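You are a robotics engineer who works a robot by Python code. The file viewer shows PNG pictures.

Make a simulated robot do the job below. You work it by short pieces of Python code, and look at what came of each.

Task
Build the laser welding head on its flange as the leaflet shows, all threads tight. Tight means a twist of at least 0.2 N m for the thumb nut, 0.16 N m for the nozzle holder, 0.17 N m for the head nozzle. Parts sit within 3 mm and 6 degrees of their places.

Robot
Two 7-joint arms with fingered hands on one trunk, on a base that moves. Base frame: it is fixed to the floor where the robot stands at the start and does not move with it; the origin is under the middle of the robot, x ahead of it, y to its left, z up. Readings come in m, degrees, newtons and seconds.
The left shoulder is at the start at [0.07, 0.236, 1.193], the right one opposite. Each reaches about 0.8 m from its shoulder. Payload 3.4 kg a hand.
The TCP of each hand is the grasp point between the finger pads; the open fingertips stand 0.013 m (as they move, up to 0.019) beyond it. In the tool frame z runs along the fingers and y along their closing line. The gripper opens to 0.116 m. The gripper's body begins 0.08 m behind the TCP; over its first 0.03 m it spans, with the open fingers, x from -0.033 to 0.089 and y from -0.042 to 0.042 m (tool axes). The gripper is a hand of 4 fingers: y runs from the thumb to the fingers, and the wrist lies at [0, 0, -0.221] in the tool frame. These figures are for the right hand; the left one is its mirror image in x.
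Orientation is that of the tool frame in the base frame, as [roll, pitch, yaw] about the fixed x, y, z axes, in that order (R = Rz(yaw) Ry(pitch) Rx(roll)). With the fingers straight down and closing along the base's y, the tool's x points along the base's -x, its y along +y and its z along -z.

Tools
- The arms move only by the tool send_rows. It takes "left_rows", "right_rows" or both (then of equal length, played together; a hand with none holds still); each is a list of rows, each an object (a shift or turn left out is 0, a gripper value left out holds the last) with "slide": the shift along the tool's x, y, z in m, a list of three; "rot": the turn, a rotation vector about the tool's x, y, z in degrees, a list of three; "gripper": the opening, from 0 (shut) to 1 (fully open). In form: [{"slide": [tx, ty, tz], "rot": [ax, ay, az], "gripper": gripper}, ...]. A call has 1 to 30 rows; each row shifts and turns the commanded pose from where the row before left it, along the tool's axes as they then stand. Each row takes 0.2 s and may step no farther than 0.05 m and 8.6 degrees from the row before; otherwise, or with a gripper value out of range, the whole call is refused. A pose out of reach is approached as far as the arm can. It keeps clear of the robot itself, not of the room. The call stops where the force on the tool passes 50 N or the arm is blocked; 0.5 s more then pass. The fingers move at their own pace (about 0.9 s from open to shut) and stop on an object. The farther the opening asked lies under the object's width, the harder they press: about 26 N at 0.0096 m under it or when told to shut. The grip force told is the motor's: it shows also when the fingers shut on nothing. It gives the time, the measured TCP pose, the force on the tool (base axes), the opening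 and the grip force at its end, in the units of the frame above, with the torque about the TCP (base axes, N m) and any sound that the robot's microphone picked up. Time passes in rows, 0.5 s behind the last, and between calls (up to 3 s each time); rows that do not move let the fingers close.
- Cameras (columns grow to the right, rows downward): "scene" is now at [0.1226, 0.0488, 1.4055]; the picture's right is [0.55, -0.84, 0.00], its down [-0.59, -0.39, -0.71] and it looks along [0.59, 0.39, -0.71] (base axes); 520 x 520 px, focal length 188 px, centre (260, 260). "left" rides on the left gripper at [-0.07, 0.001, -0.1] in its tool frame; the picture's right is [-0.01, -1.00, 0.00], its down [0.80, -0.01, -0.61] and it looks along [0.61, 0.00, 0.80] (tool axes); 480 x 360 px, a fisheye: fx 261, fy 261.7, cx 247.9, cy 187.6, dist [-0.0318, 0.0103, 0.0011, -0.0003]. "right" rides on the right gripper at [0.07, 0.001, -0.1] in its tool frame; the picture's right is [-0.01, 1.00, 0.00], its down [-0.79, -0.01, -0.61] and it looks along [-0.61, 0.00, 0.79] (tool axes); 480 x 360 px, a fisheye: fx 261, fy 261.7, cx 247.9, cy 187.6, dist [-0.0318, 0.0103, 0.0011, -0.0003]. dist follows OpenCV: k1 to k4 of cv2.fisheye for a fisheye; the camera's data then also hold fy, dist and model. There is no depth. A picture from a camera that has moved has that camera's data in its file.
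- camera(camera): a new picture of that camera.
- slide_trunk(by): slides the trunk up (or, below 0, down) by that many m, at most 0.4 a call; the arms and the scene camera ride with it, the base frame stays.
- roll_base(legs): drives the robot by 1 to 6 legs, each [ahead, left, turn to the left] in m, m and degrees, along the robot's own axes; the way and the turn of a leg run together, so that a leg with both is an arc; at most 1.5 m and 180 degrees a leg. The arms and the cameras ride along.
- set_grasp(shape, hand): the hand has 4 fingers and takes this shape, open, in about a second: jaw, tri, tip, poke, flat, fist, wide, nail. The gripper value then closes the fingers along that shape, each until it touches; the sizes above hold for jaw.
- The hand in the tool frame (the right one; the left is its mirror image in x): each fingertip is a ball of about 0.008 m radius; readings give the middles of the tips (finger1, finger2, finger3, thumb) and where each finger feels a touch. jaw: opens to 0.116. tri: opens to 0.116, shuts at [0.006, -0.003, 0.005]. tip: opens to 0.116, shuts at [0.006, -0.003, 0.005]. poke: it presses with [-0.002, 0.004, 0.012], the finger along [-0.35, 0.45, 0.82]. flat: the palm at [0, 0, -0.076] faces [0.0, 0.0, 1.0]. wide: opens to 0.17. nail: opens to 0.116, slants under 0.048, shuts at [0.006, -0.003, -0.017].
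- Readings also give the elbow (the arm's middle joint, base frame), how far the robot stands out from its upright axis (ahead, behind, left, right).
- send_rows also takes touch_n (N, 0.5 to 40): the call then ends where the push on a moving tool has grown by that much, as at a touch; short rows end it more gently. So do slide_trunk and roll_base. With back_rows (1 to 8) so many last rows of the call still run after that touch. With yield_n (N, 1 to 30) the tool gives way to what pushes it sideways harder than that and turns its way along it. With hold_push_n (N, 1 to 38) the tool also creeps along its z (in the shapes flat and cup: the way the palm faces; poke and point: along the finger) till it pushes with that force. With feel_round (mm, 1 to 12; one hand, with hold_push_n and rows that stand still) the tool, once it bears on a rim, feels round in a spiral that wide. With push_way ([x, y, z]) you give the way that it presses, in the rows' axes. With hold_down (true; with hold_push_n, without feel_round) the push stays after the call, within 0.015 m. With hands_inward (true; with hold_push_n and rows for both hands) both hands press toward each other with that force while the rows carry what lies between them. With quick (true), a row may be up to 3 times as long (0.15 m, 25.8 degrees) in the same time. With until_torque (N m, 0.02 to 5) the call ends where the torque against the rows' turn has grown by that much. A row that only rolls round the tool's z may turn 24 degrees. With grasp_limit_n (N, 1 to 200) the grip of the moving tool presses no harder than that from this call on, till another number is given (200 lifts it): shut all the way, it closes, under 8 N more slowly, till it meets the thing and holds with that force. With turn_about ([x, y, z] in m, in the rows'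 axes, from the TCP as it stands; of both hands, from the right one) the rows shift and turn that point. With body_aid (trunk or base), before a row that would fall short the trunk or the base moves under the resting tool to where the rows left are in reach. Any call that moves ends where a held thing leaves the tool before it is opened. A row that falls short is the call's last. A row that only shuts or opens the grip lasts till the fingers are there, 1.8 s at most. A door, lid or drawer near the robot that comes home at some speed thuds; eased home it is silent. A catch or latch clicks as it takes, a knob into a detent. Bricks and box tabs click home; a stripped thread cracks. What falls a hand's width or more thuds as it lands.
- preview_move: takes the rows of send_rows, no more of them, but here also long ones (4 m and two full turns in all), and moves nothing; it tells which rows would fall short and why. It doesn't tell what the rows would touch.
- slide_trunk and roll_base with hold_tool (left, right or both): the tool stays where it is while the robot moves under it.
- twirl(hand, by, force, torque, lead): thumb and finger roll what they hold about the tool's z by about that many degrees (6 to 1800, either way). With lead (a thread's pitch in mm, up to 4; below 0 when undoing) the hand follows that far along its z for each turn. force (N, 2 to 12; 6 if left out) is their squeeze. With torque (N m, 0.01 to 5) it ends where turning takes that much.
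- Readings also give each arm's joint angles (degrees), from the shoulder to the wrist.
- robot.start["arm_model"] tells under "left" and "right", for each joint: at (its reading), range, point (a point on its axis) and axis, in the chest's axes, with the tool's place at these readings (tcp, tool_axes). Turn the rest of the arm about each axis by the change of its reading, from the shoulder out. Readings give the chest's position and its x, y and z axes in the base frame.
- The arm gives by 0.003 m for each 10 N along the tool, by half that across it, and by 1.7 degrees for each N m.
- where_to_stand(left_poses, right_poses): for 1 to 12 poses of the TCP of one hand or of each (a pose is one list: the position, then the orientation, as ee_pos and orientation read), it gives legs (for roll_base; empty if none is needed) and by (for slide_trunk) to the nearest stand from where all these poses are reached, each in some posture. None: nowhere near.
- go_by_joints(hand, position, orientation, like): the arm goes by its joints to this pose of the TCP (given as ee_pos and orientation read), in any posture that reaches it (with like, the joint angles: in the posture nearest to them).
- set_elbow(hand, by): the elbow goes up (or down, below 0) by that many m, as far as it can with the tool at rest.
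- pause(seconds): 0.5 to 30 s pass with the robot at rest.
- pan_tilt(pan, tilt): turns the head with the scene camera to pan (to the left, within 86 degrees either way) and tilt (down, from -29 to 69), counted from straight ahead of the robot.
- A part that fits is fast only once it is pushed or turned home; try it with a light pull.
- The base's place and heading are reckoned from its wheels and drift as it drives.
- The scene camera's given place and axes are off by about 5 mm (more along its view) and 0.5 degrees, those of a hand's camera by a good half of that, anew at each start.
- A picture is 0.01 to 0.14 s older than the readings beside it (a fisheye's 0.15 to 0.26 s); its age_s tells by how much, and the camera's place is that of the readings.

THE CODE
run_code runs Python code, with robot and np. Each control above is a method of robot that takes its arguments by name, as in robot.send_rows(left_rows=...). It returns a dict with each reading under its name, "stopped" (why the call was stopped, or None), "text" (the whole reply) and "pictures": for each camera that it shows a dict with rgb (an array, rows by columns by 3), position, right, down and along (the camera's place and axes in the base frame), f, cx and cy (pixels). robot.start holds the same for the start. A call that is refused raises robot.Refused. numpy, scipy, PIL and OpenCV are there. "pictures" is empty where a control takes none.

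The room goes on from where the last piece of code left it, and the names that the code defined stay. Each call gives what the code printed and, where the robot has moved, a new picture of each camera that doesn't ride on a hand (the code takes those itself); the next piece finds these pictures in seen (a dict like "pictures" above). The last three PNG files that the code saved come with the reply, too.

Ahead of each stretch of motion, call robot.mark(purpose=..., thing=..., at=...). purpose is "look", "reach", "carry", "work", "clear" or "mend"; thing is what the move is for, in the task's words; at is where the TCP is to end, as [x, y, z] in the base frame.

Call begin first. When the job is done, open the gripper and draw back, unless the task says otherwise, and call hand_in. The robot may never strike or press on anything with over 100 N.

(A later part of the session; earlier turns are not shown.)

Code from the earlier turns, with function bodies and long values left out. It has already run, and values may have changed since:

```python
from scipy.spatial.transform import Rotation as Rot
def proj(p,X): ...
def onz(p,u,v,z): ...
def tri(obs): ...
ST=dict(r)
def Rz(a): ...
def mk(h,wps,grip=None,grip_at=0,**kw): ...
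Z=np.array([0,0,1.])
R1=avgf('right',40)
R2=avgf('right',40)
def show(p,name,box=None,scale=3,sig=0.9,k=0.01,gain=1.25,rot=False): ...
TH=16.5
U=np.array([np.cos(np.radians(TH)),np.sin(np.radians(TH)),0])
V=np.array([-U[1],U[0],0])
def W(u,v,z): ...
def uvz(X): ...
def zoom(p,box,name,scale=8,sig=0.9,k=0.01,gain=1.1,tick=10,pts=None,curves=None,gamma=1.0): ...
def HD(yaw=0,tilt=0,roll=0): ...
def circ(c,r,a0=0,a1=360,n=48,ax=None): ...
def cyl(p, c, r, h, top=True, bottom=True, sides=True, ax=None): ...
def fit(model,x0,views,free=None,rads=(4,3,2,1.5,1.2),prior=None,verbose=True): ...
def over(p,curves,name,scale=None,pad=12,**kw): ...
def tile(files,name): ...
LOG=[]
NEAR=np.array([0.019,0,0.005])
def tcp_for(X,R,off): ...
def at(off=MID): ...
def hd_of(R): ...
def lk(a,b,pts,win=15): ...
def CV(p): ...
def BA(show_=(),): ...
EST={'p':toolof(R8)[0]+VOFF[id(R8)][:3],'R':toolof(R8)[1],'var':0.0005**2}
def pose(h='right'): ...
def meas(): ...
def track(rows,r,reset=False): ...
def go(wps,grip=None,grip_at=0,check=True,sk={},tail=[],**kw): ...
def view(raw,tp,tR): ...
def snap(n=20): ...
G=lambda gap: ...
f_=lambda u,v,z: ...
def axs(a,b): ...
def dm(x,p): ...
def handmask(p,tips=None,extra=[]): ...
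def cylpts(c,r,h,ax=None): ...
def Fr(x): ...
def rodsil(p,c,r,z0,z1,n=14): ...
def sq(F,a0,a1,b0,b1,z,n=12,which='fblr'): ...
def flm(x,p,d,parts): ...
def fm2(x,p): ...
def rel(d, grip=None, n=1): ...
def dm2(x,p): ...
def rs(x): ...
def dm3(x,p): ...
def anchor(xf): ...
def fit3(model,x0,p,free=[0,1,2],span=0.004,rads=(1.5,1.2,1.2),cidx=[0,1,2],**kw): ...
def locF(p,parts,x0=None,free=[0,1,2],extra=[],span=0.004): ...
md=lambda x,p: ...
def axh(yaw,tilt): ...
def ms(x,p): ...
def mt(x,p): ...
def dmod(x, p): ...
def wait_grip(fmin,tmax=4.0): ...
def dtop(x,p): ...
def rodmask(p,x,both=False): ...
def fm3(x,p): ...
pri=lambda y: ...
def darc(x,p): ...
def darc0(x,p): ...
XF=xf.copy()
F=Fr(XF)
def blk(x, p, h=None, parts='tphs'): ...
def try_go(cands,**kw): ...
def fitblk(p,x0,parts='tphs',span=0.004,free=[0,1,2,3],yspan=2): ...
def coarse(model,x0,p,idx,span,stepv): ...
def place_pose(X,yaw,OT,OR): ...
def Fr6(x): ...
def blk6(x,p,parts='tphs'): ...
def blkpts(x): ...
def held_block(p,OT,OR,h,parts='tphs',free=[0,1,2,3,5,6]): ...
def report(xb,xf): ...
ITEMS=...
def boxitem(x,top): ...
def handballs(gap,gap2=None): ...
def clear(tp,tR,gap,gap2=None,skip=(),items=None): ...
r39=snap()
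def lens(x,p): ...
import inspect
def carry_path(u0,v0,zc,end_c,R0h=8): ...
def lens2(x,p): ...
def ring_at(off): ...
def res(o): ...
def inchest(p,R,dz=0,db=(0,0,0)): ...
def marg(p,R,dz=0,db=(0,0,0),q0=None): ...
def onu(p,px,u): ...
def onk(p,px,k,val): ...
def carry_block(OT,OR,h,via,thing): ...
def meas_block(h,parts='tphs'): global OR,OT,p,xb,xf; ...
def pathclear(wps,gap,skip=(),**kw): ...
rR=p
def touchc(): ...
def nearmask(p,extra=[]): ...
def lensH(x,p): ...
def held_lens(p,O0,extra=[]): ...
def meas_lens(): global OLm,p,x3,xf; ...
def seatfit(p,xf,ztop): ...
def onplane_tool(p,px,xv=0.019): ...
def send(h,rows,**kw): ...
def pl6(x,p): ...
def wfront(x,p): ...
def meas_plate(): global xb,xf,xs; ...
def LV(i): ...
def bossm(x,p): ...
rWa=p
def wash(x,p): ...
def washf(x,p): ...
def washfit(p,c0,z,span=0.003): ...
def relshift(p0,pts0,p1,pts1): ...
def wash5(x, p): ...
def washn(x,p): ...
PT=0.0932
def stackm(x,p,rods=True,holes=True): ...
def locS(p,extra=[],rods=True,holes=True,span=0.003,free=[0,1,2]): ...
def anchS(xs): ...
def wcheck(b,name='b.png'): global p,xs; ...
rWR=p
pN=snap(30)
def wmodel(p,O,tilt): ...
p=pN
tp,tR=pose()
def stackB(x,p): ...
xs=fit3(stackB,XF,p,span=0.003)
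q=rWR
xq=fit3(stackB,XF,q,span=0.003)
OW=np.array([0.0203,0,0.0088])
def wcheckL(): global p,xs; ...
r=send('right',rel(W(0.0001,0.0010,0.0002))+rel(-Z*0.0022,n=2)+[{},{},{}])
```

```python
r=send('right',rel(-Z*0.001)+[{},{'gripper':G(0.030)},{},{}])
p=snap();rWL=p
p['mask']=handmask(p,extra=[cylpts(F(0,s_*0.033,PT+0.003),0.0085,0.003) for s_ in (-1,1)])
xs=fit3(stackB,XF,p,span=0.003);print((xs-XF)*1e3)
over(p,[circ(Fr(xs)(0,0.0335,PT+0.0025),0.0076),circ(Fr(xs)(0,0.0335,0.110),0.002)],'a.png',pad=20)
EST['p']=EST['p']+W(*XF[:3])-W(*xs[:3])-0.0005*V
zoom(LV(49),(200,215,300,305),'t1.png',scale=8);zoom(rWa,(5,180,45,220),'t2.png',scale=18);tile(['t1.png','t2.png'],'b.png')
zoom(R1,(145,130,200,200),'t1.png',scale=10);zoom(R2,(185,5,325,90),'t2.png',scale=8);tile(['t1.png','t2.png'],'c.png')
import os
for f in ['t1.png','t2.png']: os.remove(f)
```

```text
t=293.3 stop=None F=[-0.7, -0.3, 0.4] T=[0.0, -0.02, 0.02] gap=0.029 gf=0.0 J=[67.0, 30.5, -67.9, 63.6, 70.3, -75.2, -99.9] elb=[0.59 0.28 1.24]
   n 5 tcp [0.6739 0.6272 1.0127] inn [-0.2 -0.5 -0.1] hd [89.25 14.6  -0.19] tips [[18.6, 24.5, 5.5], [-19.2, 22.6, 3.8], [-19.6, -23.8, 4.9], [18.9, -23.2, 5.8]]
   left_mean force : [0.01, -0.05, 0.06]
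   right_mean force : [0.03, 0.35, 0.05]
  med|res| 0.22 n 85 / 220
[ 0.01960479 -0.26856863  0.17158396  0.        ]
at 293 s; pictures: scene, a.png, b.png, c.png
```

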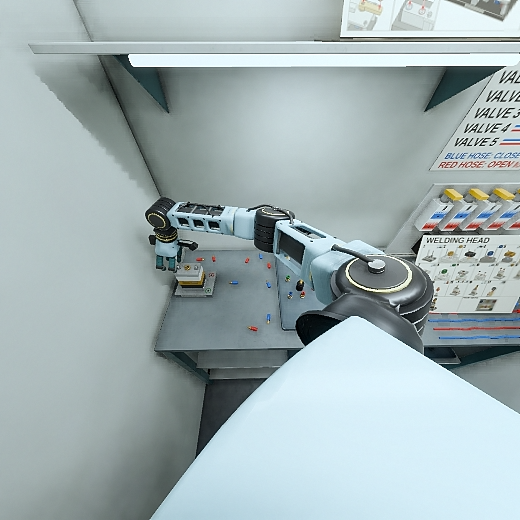

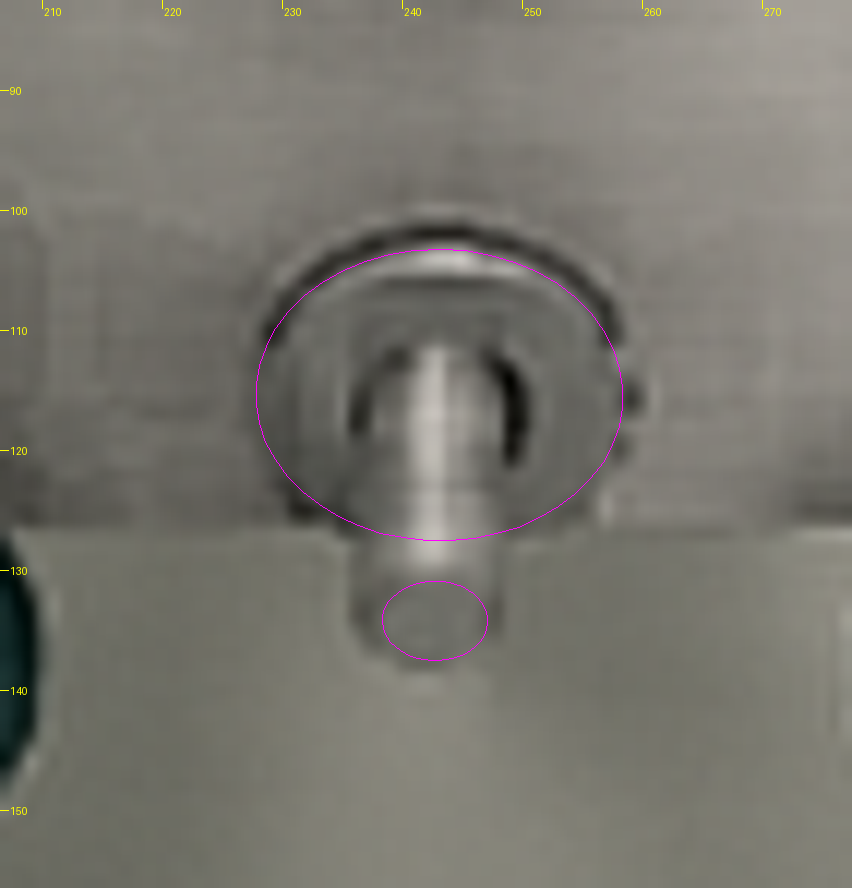

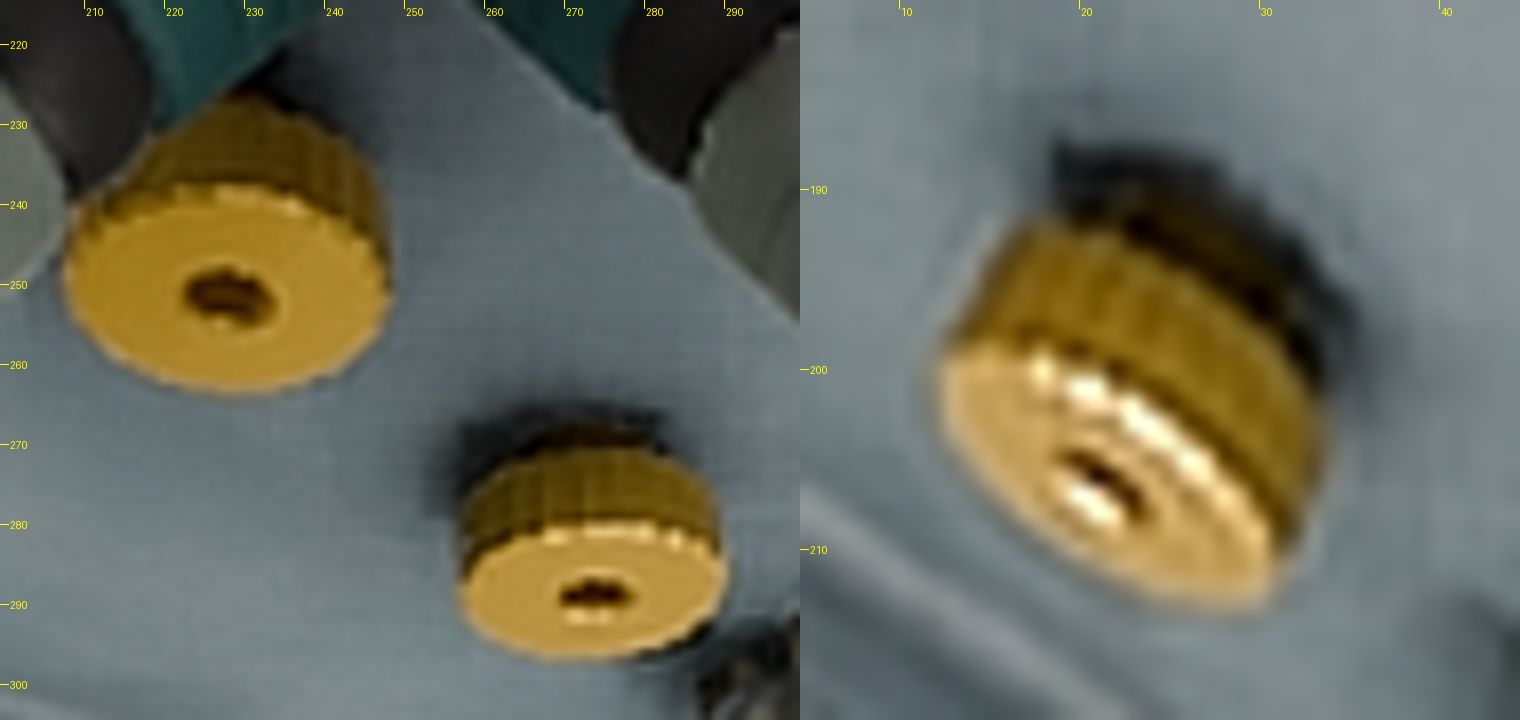

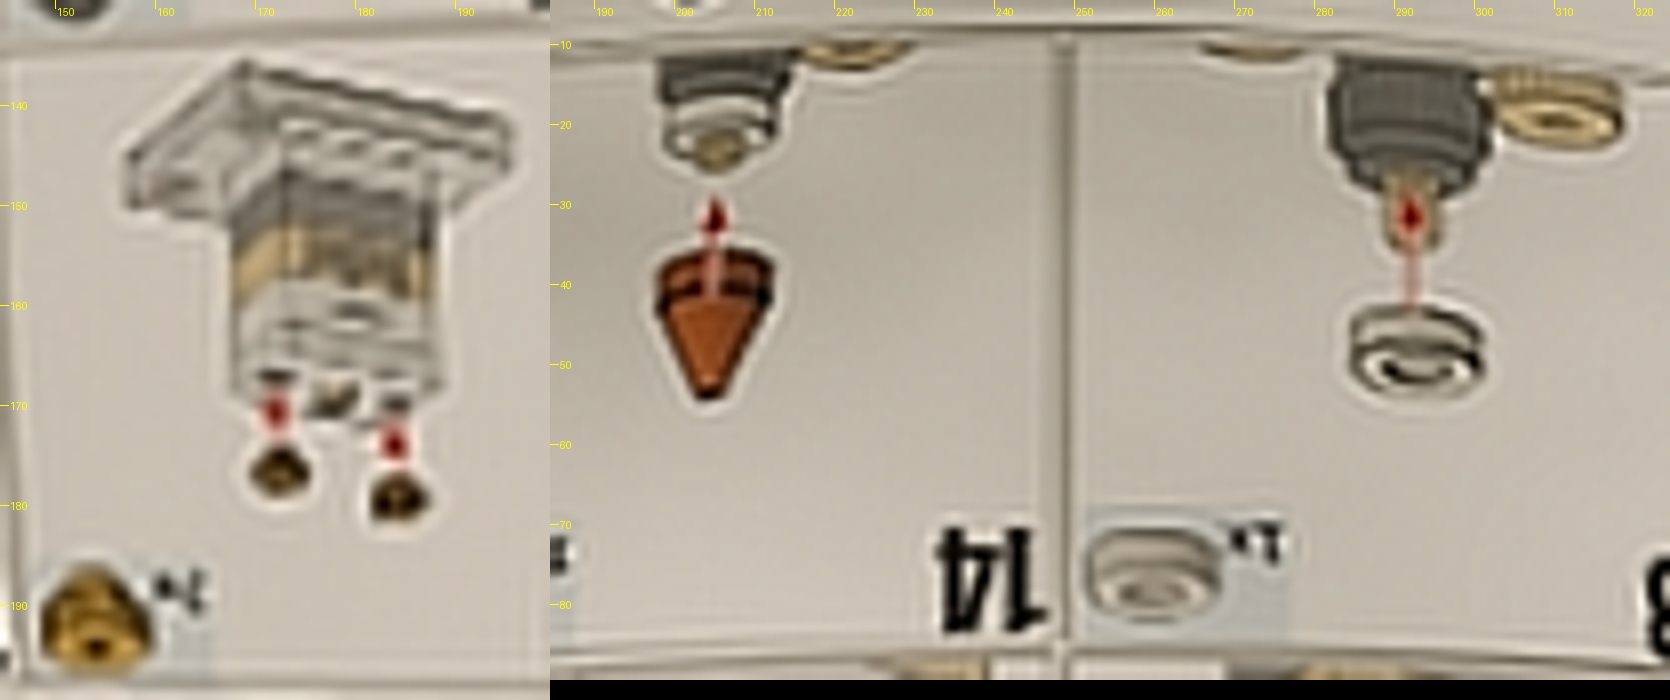

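```python
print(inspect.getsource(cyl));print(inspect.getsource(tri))
qs=[LV(i) for i in range(len(LOG))]
for i,q in enumerate(qs):
    c=W(0.812,0.088,0.89);w=proj(q,c);d=(c-q['position'])
    if 10<w[0]<470 and 0<w[1]<315 and d@np.array(q['along'])>0 and np.linalg.norm(d)<0.3: print(i,uvz(q['position']).round(3),np.round(w),round(np.linalg.norm(d),3))
zoom(qs[39],(215,215,295,300),'t1.png',scale=8);zoom(rR,(270,250,335,325),'t2.png',scale=9);zoom(rWa,(25,205,80,270),'t3.png',scale=10);tile(['t1.png','t2.png','t3.png'],'a.png')
for f in ['t1.png','t2.png','t3.png']: os.remove(f)
```

```text
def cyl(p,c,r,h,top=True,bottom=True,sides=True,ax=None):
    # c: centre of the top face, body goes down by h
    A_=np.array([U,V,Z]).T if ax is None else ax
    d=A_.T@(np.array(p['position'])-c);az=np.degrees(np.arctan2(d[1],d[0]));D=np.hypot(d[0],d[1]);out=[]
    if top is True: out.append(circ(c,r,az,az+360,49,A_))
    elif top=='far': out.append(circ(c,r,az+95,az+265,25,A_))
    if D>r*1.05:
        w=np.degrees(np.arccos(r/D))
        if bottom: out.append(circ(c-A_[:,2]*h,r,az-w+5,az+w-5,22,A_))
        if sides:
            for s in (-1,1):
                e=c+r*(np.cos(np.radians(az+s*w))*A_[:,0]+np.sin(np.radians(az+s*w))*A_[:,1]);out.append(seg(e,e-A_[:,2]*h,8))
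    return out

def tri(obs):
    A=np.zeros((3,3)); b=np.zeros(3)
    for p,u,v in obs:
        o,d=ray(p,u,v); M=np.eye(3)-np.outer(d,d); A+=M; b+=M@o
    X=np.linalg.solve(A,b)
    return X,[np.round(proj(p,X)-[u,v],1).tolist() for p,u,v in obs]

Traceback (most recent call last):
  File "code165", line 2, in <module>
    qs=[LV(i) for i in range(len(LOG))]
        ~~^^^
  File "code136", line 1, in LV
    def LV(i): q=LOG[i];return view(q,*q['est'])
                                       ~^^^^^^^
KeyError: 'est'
at 293 s; pictures: none, as the robot has not moved
```

```python
qs={i:LV(i) for i in range(len(LOG)) if 'est' in LOG[i]}
for i,q in qs.items():
    c=W(0.812,0.088,0.89);w=proj(q,c);d=(c-q['position'])
    if 10<w[0]<470 and 0<w[1]<315 and d@np.array(q['along'])>0 and np.linalg.norm(d)<0.3: print(i,uvz(q['position']).round(3),np.round(w),round(np.linalg.norm(d),3))
zoom(r39,(215,215,295,300),'t1.png',scale=8);zoom(rR,(270,250,335,325),'t2.png',scale=9);zoom(rWa,(25,205,80,270),'t3.png',scale=10);tile(['t1.png','t2.png','t3.png'],'a.png')
for f in ['t1.png','t2.png','t3.png']: os.remove(f)
```

```text
32 [0.652 0.059 1.005] [256. 266.] 0.199
33 [0.652 0.059 1.005] [256. 266.] 0.199
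34 [0.652 0.059 1.005] [256. 266.] 0.199
35 [0.651 0.061 0.974] [255. 302.] 0.184
48 [ 0.659 -0.078  1.006] [308. 297.] 0.254
53 [ 0.613 -0.058  1.014] [ 86. 262.] 0.276
54 [ 0.612 -0.058  0.979] [ 73. 292.] 0.263
at 293 s; pictures: a.png
```

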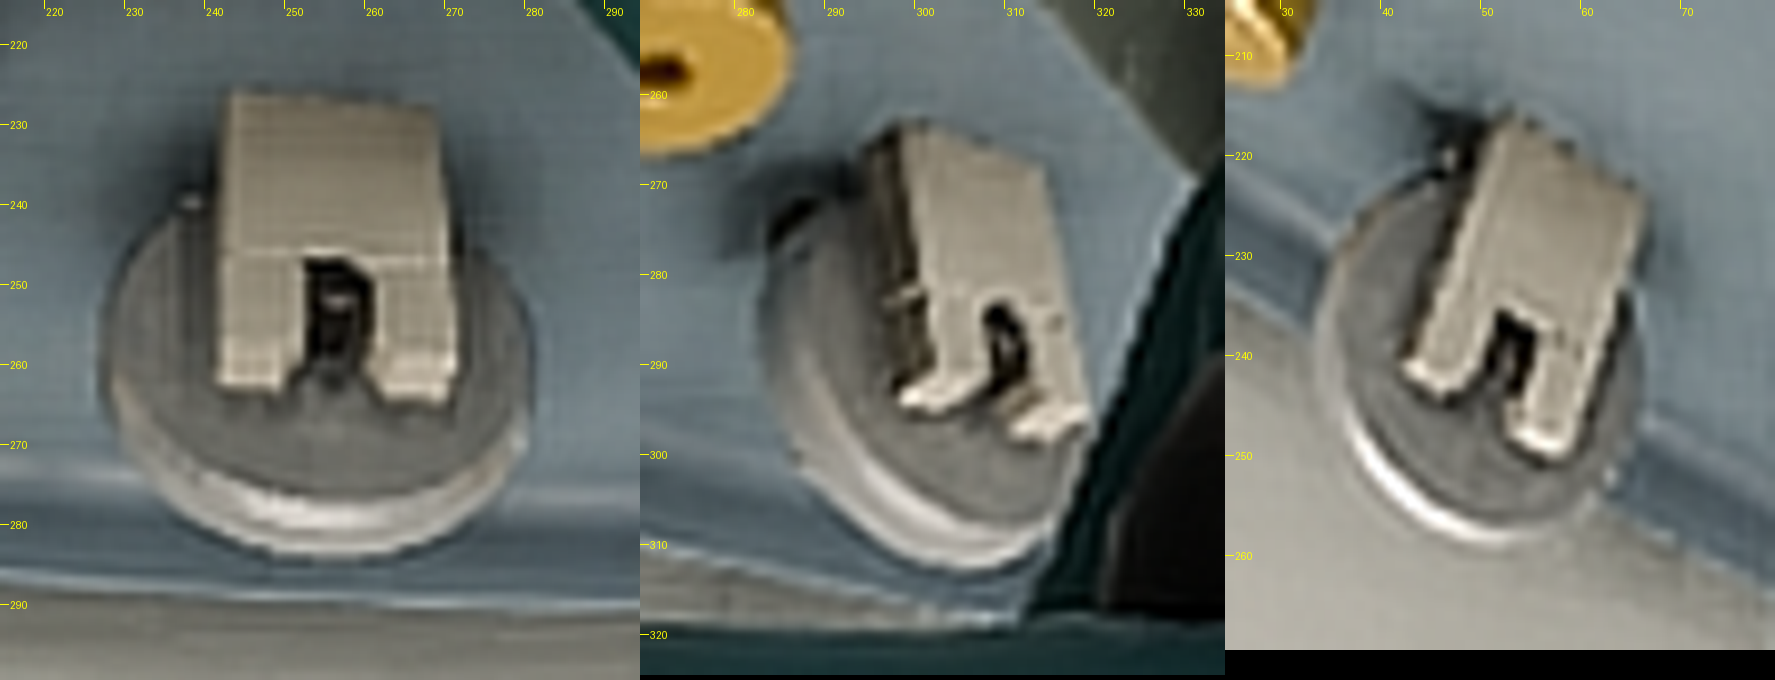

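```python
for nm,o in {'axle end':[(r39,256.5,252),(rR,310.5,288),(rWa,54.5,241)],'base R':[(r39,243.3,226),(rR,298.2,263),(rWa,52.8,216)],'base L':[(r39,269,228),(rR,314,268),(rWa,66.3,224.5)],'top R':[(r39,242,262.5),(rR,298.5,294.5),(rWa,42.5,242.5)],'face top':[(r39,255,276.3),(rR,305,307.5),(rWa,50,256.7)]}.items():
    X,e=tri(o);print(nm,uvz(X).round(4),e)
print('back rim',[uvz(onz(r39,*px,0.869)).round(4) for px in [(216,286),(294,290)]])
def nutm(x,p):
    c=W(*x[:3]);d=p['position']-c;az=np.degrees(np.arctan2(d@V,d@U))
    return cyl(p,c-Z*0.0004,x[3],x[4],top='far')+[circ(c,0.0032,n=12)]
for nm,c0 in (('nutA',(0.7743,-0.019)),('nutB',(0.797,0.034))):
    for q in (rR,qs[49]):
        q['mask']=handmask(q);x=fit3(nutm,[*c0,0.8705,0.0128,0.009],q,free=[0,1,3,4],cidx=[0,1]);print(nm,x.round(4))
ITEMS['wheel']=[(0.812,v_,0.006,0.8553+0.027+np.sqrt(max(0.02**2-(v_-0.088)**2,0))) for v_ in np.arange(0.07,0.107,0.003)]+[(0.812,0.088,0.014,0.888)]
ITEMS['rimB']=[(0.846,v_,0.0015,0.869) for v_ in np.arange(-0.18,0.22,0.002)]
for hd in range(-60,91,15):
    R_=HD(hd,8);o=[]
    for nm,c0 in (('nutA',(0.7743,-0.019)),('nutB',(0.797,0.034))):
        t_=tcp_for(W(*c0,0.865),R_,NEAR);o.append((min(clear(t_,R_,0.036,skip=(nm,))+clear(t_,R_,0.026,0.0,skip=(nm,)),key=lambda t:t[1]),marg(t_,R_,q0=[50,101,-116,77,126,-31,-90-hd])[0]))
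    print(hd,o)
```

```text
axle end [0.8073 0.0889 0.8806] [[1.4, 0.6], [0.2, -1.0], [-0.9, 0.0]]
base R [0.8075 0.0774 0.8542] [[-0.2, 0.8], [0.1, -0.8], [0.1, 0.3]]
base L [0.8067 0.0984 0.8544] [[-0.8, 0.4], [-0.2, -0.6], [0.6, 0.6]]
top R [0.8134 0.0777 0.8876] [[0.2, 0.9], [0.2, -0.9], [-0.2, 0.1]]
face top [0.8185 0.0905 0.8966] [[3.2, 1.5], [1.2, -1.0], [-2.3, -1.4]]
back rim [array([0.8825, 0.0592, 0.869 ]), array([0.8819, 0.14  , 0.869 ])]
  med|res| 0.17 n 73 / 75
nutA [ 0.7755 -0.0178  0.8705  0.013   0.0084]
  med|res| 0.26 n 50 / 75
nutA [ 0.7748 -0.019   0.8705  0.0131  0.0083]
  med|res| 0.14 n 72 / 75
nutB [0.7989 0.0363 0.8705 0.0127 0.0093]
  med|res| 0.19 n 75 / 75
nutB [0.7979 0.035  0.8705 0.013  0.009 ]
-60 [(('ring', np.float64(12.0)), 47), (('nutA', np.float64(-2.2)), 57)]
-45 [(('nutB', np.float64(6.5)), 45), (('rimB', np.float64(-5.2)), 56)]
-30 [(('nutB', np.float64(3.4)), 42), (('wheel', np.float64(-11.4)), 56)]
-15 [(('nutB', np.float64(4.5)), 38), (('wheel', np.float64(-11.1)), 53)]
0 [(('nutB', np.float64(6.0)), 34), (('wheel', np.float64(-2.8)), 49)]
15 [(('nutB', np.float64(-2.7)), 29), (('wheel', np.float64(-11.2)), 44)]
30 [(('nutB', np.float64(-8.0)), 25), (('wheel', np.float64(-11.0)), 39)]
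45 [(('nutB', np.float64(-4.5)), 22), (('wheel', np.float64(-9.7)), 36)]
60 [(('nutB', np.float64(-1.3)), 12), (('wheel', np.float64(-8.0)), 25)]
75 [(('nutB', np.float64(-1.6)), -15), (('wheel', np.float64(-8.0)), 9)]
90 [(('nutB', np.float64(-5.3)), -77), (('wheel', np.float64(-9.1)), -29)]
at 293 s; pictures: none, as the robot has not moved
```

```python
ITEMS['wheel']=[(0.821,v_,0.004,0.879+np.sqrt(max(0.0205**2-(v_-0.0885)**2,0))) for v_ in np.arange(0.0705,0.107,0.003)]+[(u_,v_,0.004,0.888) for u_ in (0.811,0.831) for v_ in (0.0815,0.088,0.0945)]
ITEMS['rimB']=[(0.872,v_,0.0015,0.869) for v_ in np.arange(-0.18,0.22,0.002)]
ITEMS['nutA']=[(0.775,-0.0185,0.013,0.8705)];ITEMS['nutB']=[(0.798,0.035,0.013,0.8705)]
for hd in range(-70,31,10):
    R_=HD(hd,8);o=[]
    for nm,c0,sk in (('nutA',(0.775,-0.0185),('nutA',)),('nutB',(0.798,0.035),('nutA','nutB'))):
        t_=tcp_for(W(*c0,0.865),R_,NEAR);o.append(min(clear(t_,R_,0.035,skip=sk)+clear(t_,R_,0.026,0.0,skip=sk),key=lambda t:t[1]))
    print(hd,o)
```

```text
-70 [('ring', np.float64(11.1)), ('wheel', np.float64(8.2))]
-60 [('ring', np.float64(12.9)), ('wheel', np.float64(1.3))]
-50 [('nutB', np.float64(9.1)), ('wheel', np.float64(-5.3))]
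-40 [('nutB', np.float64(5.6)), ('wheel', np.float64(-10.9))]
-30 [('nutB', np.float64(4.0)), ('wheel', np.float64(-11.4))]
-20 [('nutB', np.float64(4.4)), ('wheel', np.float64(-7.0))]
-10 [('nutB', np.float64(6.7)), ('wheel', np.float64(-4.2))]
0 [('nutB', np.float64(6.4)), ('wheel', np.float64(-5.8))]
10 [('nutB', np.float64(0.2)), ('wheel', np.float64(-10.9))]
20 [('nutB', np.float64(-3.9)), ('wheel', np.float64(-10.6))]
30 [('nutB', np.float64(-8.0)), ('wheel', np.float64(-9.7))]
at 293 s; pictures: none, as the robot has not moved
```

```python
RN=HD(-5,8);tg=tcp_for(W(0.775,-0.0185,0.865),RN,NEAR);tp=tg+Z*0.024
t0,R0=pose()
wps=[(t0+Z*0.018-V*0.012,R0),(F(-0.003,-0.10,0.142),HD(82,13)),(W(0.68,0.16,0.99),HD(35,10)),(W(0.76,0.0,0.94),HD(0,8)),(tp,RN)]
print(pathclear(wps,0.035,step=0.045,blend=0.02))
o=robot.preview_move(right_rows=mk('right',wps+[(tg,RN)],step=0.045,blend=0.02))['text'];print(o)
if 'every row' in o:
    robot.mark(purpose='reach',thing='thumb nut',at=tg.tolist())
    r=try_go([wps],grip=G(0.035),grip_at=4,step=0.045,blend=0.02)
    p=snap();show(p,'a.png');p['mask']=nearmask(p)
    xn=fit3(nutm,[0.775,-0.0185,0.8705,0.013,0.009],p,free=[0,1,2,4]);print(xn,(at(NEAR)-xn[:3])*1e3);over(p,nutm(xn,p),'b.png')
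```

```text
('nutA', np.float64(14.3))
every row is in reach
right fingertips at the last pose, as now bent (base frame): [[0.744, 0.226, 0.863], [0.78, 0.232, 0.87], [0.79, 0.187, 0.869], [0.753, 0.18, 0.863]]
path 0 19
t=298.4 stop=None F=[-0.8, 0.1, -0.3] T=[-0.03, 0.0, -0.02] gap=0.0344 gf=0.0 J=[46.6, 100.1, -104.0, 73.7, 120.2, -32.0, -75.6] elb=[ 0.55 -0.02  1.33]
   n 21 tcp [ 0.7922 -0.0211  0.8953] inn [-1.2 -1.4 -1.7] hd [-5.07  8.19  0.39] tips [[18.8, 24.9, 4.7], [-19.2, 26.0, 3.9], [-19.9, -26.0, 6.0], [19.3, -25.3, 4.9]]
   left_mean force : [-0.04, 0.2, -0.01]
   right_mean force : [0.53, -0.18, 0.15]
  med|res| 0.22 n 66 / 75
[ 0.7753777  -0.01769892  0.86985528  0.013       0.00779257] [-1.24159397 -1.80741264 17.81004087]
at 298 s; pictures: scene, a.png, b.png
```

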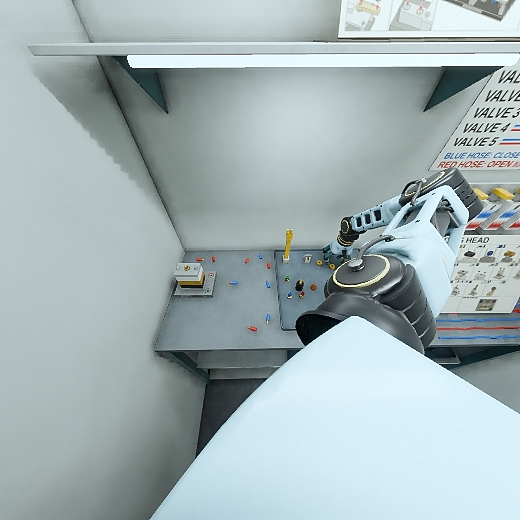

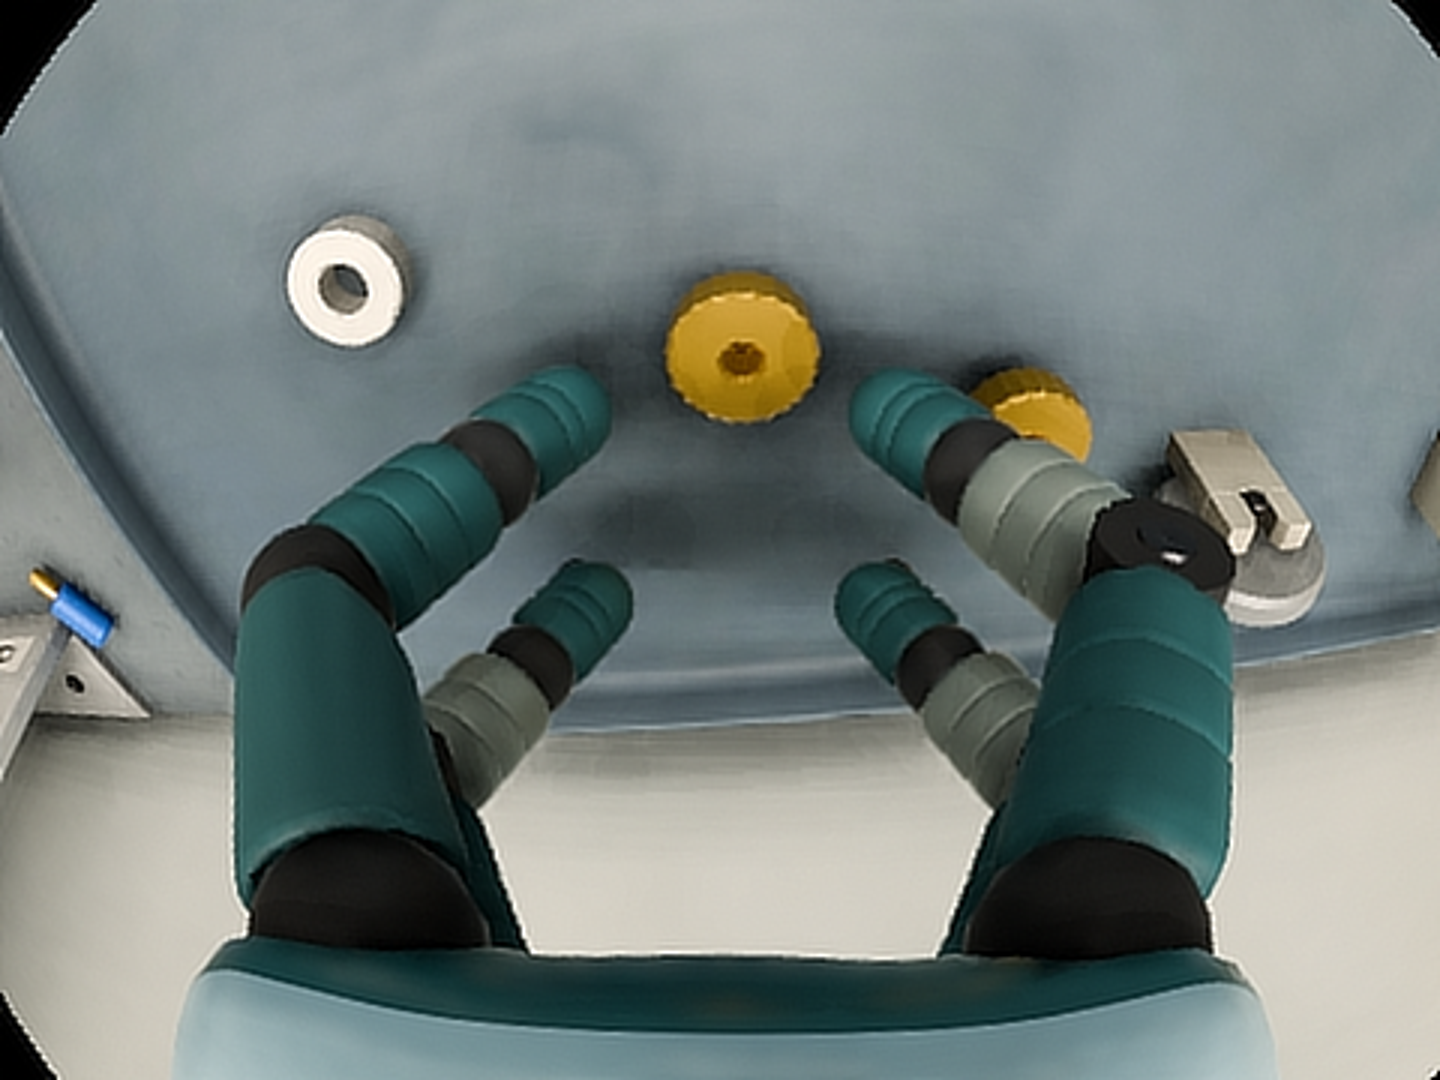

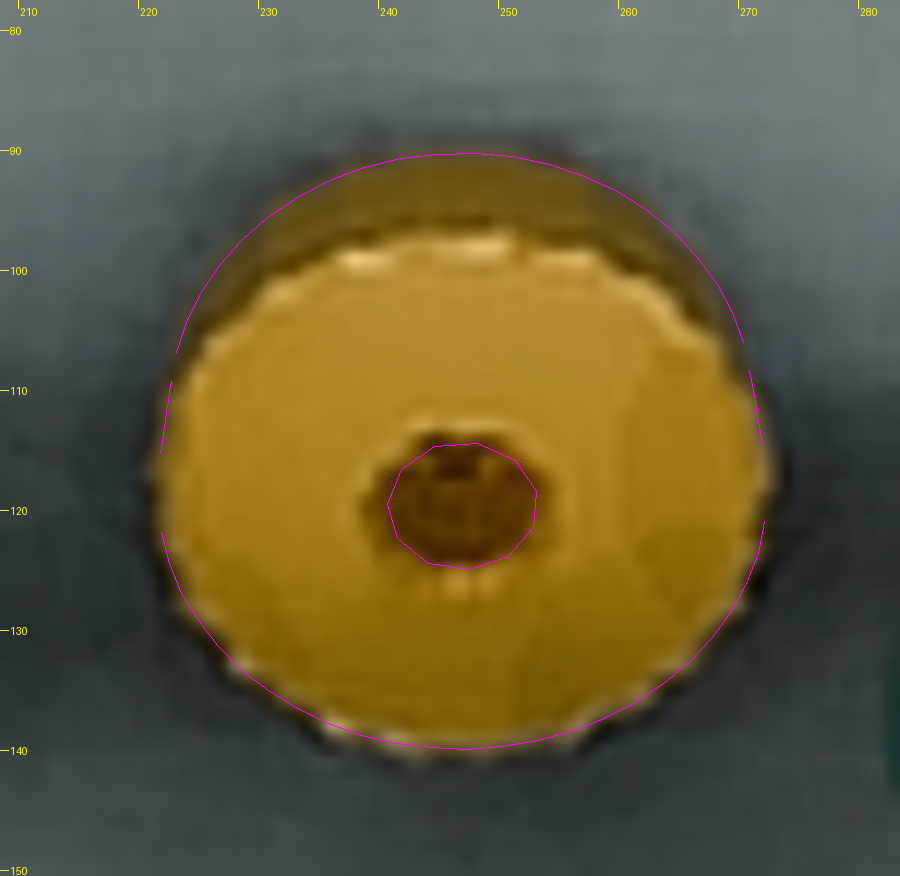

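```python
def nutm(x,p):
    c=W(*x[:3]);return cyl(p,c-Z*0.0003,0.013,0.0078,top='far')+[circ(c,0.0037,n=14)]
xn=fit3(nutm,xn[:3],p);print(xn)
RN=HD(-5,8);tg=tcp_for(W(xn[0],xn[1],xn[2]-0.0050),RN,NEAR)
r=go([(tg,RN)],step=0.015,tail=[{},{}])
p=snap();p['mask']=nearmask(p);xn2=fit3(nutm,xn,p,span=0.002);dd=at(NEAR)-xn2;print(xn2,dd*1e3)
over(p,nutm(xn2,p),'a.png',pad=25)
if r and not r['short'] and abs(dd[0])<0.0012 and -0.0065<dd[2]<-0.0038:
    r=send('right',[{'gripper':0.0},{},{}],grasp_limit_n=13)
    wait_grip(11,3)
    p=snap();zoom(p,(190,95,300,190),'b.png',scale=8)
```

```text
med|res| 0.23 n 67 / 77
[ 0.77535225 -0.01768756  0.86988743]
t=299.7 stop=None F=[0.5, 0.2, -0.2] T=[0.01, 0.01, -0.01] gap=0.0344 gf=0.1 J=[45.9, 95.6, -106.4, 69.5, 123.6, -29.9, -77.2] elb=[ 0.56 -0.01  1.32]
   n 6 tcp [ 0.7938 -0.0188  0.8724] inn [ 1.   1.  -0.2] hd [-5.01  8.06 -0.03] tips [[18.8, 24.9, 4.7], [-19.2, 26.0, 3.9], [-19.9, -26.0, 6.0], [19.3, -25.3, 4.9]]
   left_mean force : [0.2, 0.4, -0.21]
   right_mean force : [0.41, -0.33, -0.28]
  med|res| 0.24 n 67 / 77
[ 0.77435611 -0.01840729  0.87002817] [ 1.42168231  1.16919693 -5.25771341]
at 300 s; pictures: scene, a.png
```

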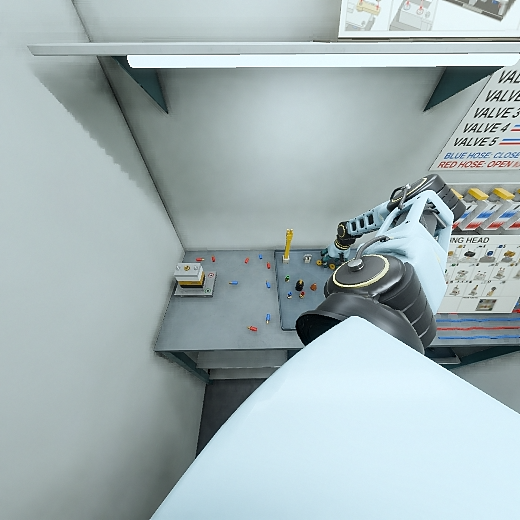

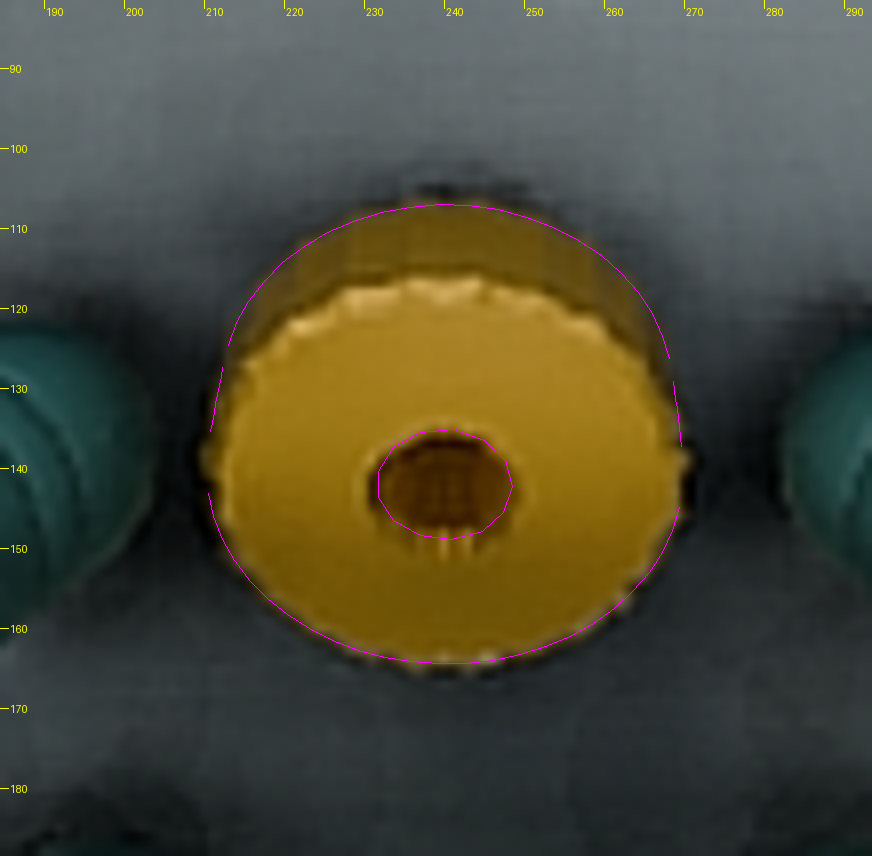

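```python
r=send('right',rel(W(-0.0012,-0.001,0.0002))+[{'gripper':0.0},{},{}],grasp_limit_n=13)
wait_grip(11,3)
p=snap();p['mask']=nearmask(p);xn3=fit3(nutm,xn2,p,span=0.002);tp,tR=pose();ON=tR.T@(W(*xn3)-tp);print(xn3,ON)
over(p,nutm(xn3,p),'a.png',pad=25)
```

```text
t=301.6 stop=None F=[0.2, 0.1, 0.1] T=[-0.02, 0.0, -0.01] gap=0.0131 gf=12.5 J=[45.8, 95.7, -106.5, 69.7, 123.7, -29.7, -77.4] elb=[ 0.56 -0.01  1.32]
   n 4 tcp [ 0.7928 -0.0196  0.8723] inn [ 0.6  0.6 -0.8] hd [-5.01  8.08 -0.05] tips [[19.2, 19.2, 4.2], [-18.9, 6.6, 4.9], [-19.9, -5.9, 4.3], [19.3, -19.4, 5.7]]
   left_mean force : [0.03, 0.01, 0.06]
   right_mean force : [0.03, 0.08, 0.19]
   right_touch : [[0.0178, 0.0131, 0.0047], None, None, [0.0196, -0.0116, 0.0056]]
  grip 12.5 gap 0.0131 t 0.0 tips [[19.2, 19.2, 4.2], [-18.9, 6.6, 4.9], [-19.9, -5.9, 4.3], [19.3, -19.4, 5.7]] touch [[0.0178, 0.0131, 0.0047], None, None, [0.0196, -0.0116, 0.0056]] F [0.2, 0.1, 0.1]
  med|res| 0.17 n 51 / 77
[ 0.77407376 -0.01761337  0.8708234 ] [ 0.01886355  0.00037149 -0.00114571]
at 302 s; pictures: scene, a.png
```

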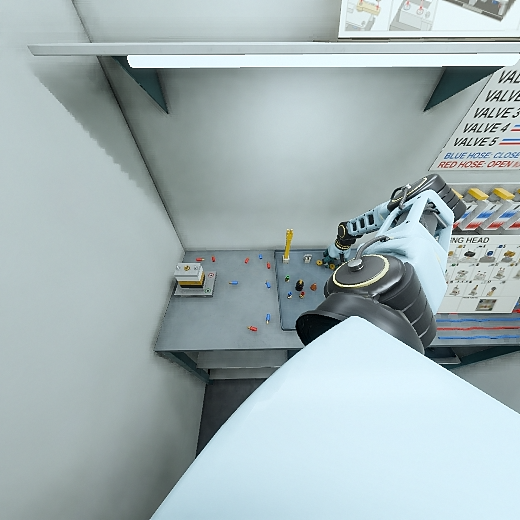

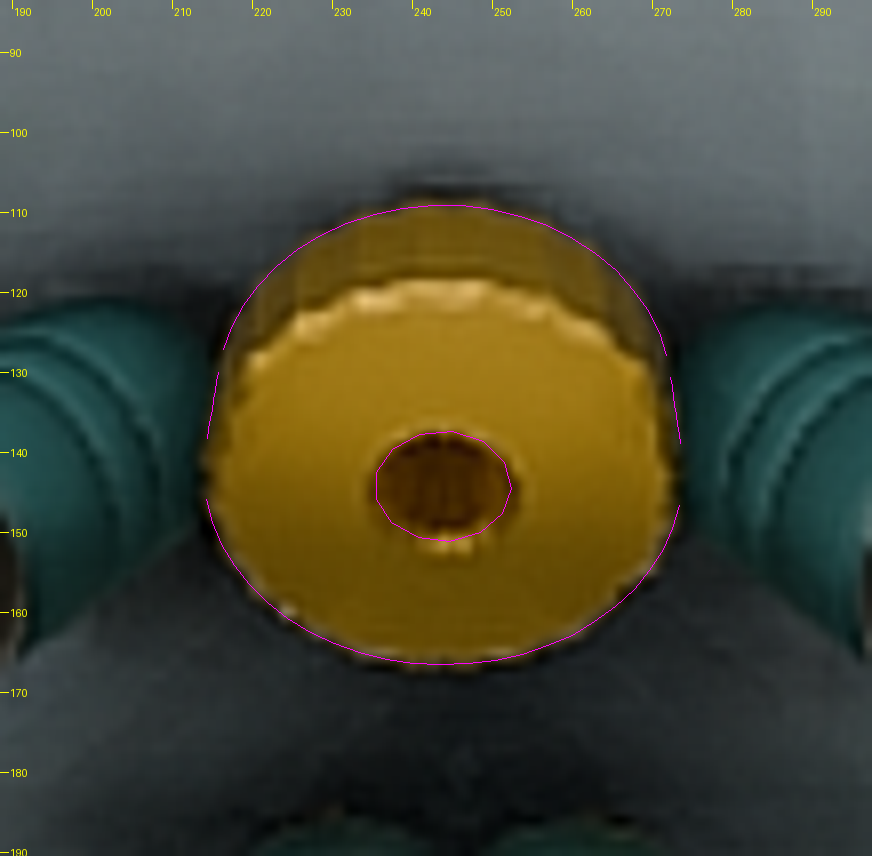

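```python
ON=np.array([0.0186,0.0003,-0.0007]);ITEMS.pop('nutA',None);NH=0.0147
RNL=HD(89.5,8.08);tp,tR=pose();t_=tcp_for(F(0,-0.033,0.110+NH+0.007),RNL,ON)
wps=[(tp+Z*0.012,tR),(tp+Z*0.06-U*0.01,HD(0,8.08)),(W(0.685,0.16,0.99),HD(38,8.08)),(t_-V*0.07-U*0.004+Z*0.012,HD(85,8.08)),(t_,RNL)]
print(pathclear(wps,0.026,step=0.04,blend=0.015))
robot.mark(purpose='carry',thing='thumb nut',at=(t_-Z*0.012).tolist())
r=try_go([wps],step=0.04,blend=0.015)
p=snap();show(p,'a.png')
def nut5(x,p):
    # nut top centre in the tool frame + tilts (deg) of its axis from vertical: toward heading, sideways
    tp,tR=p['tp'],p['tR'];c=tp+tR@np.array(x[:3]);A_=Rz(TH+hd_of(tR)[0])@Rot.from_euler('yx',[x[3],x[4]],degrees=True).as_matrix()
    return [circ(c-A_[:,2]*0.0003,0.013,-85,85,30,A_),circ(c-A_[:,2]*0.0003,0.0127,130,230,20,A_),circ(c-A_[:,2]*0.0081,0.013,120,240,24,A_),circ(c,0.0039,0,360,16,A_)]
def held_nut(p,O0):
    p['mask']=nearmask(p);x=coarse(nut5,[*O0,0,0],p,[0,1,2],[0.002]*3,[0.0004]*3)
    return fit(nut5,x,[p],free=[0,1,2,3],rads=(1.5,1.2,1.2))
q=LV(len(LOG)-2);print('at grip',held_nut(q,ON));x5=held_nut(p,ON);print('now',x5)
over(p,nut5(x5,p),'b.png',pad=25)
```

```text
('nutB', np.float64(20.6))
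path 0 19
t=307.4 stop=None F=[-1.2, -0.1, -0.1] T=[0.04, 0.03, 0.0] gap=0.0136 gf=13.1 J=[64.9, 39.7, -65.9, 76.1, 70.9, -84.3, -97.4] elb=[0.6  0.23 1.24]
   n 21 tcp [0.6743 0.562  1.024 ] inn [ 0.8  0.2 -0.9] hd [89.5   8.06  0.09] tips [[18.6, 17.6, 3.7], [-18.9, 6.3, 3.6], [-19.2, -3.8, 3.8], [18.4, -16.7, 4.7]]
   left_mean force : [0.05, -0.08, -0.08]
   right_mean force : [0.05, 0.27, -0.52]
   right_touch : [[0.0182, 0.0129, 0.0046], None, None, [0.0192, -0.0117, 0.0033]]
  med|res| 0.2 n 78 / 90
at grip [ 1.87967414e-02  3.70290691e-04 -9.06942082e-04 -9.05664781e-01
  0.00000000e+00]
  med|res| 0.21 n 73 / 90
now [ 1.79920480e-02  4.82068223e-04  2.13714263e-04 -2.72546134e+00
  0.00000000e+00]
at 307 s; pictures: scene, a.png, b.png
```

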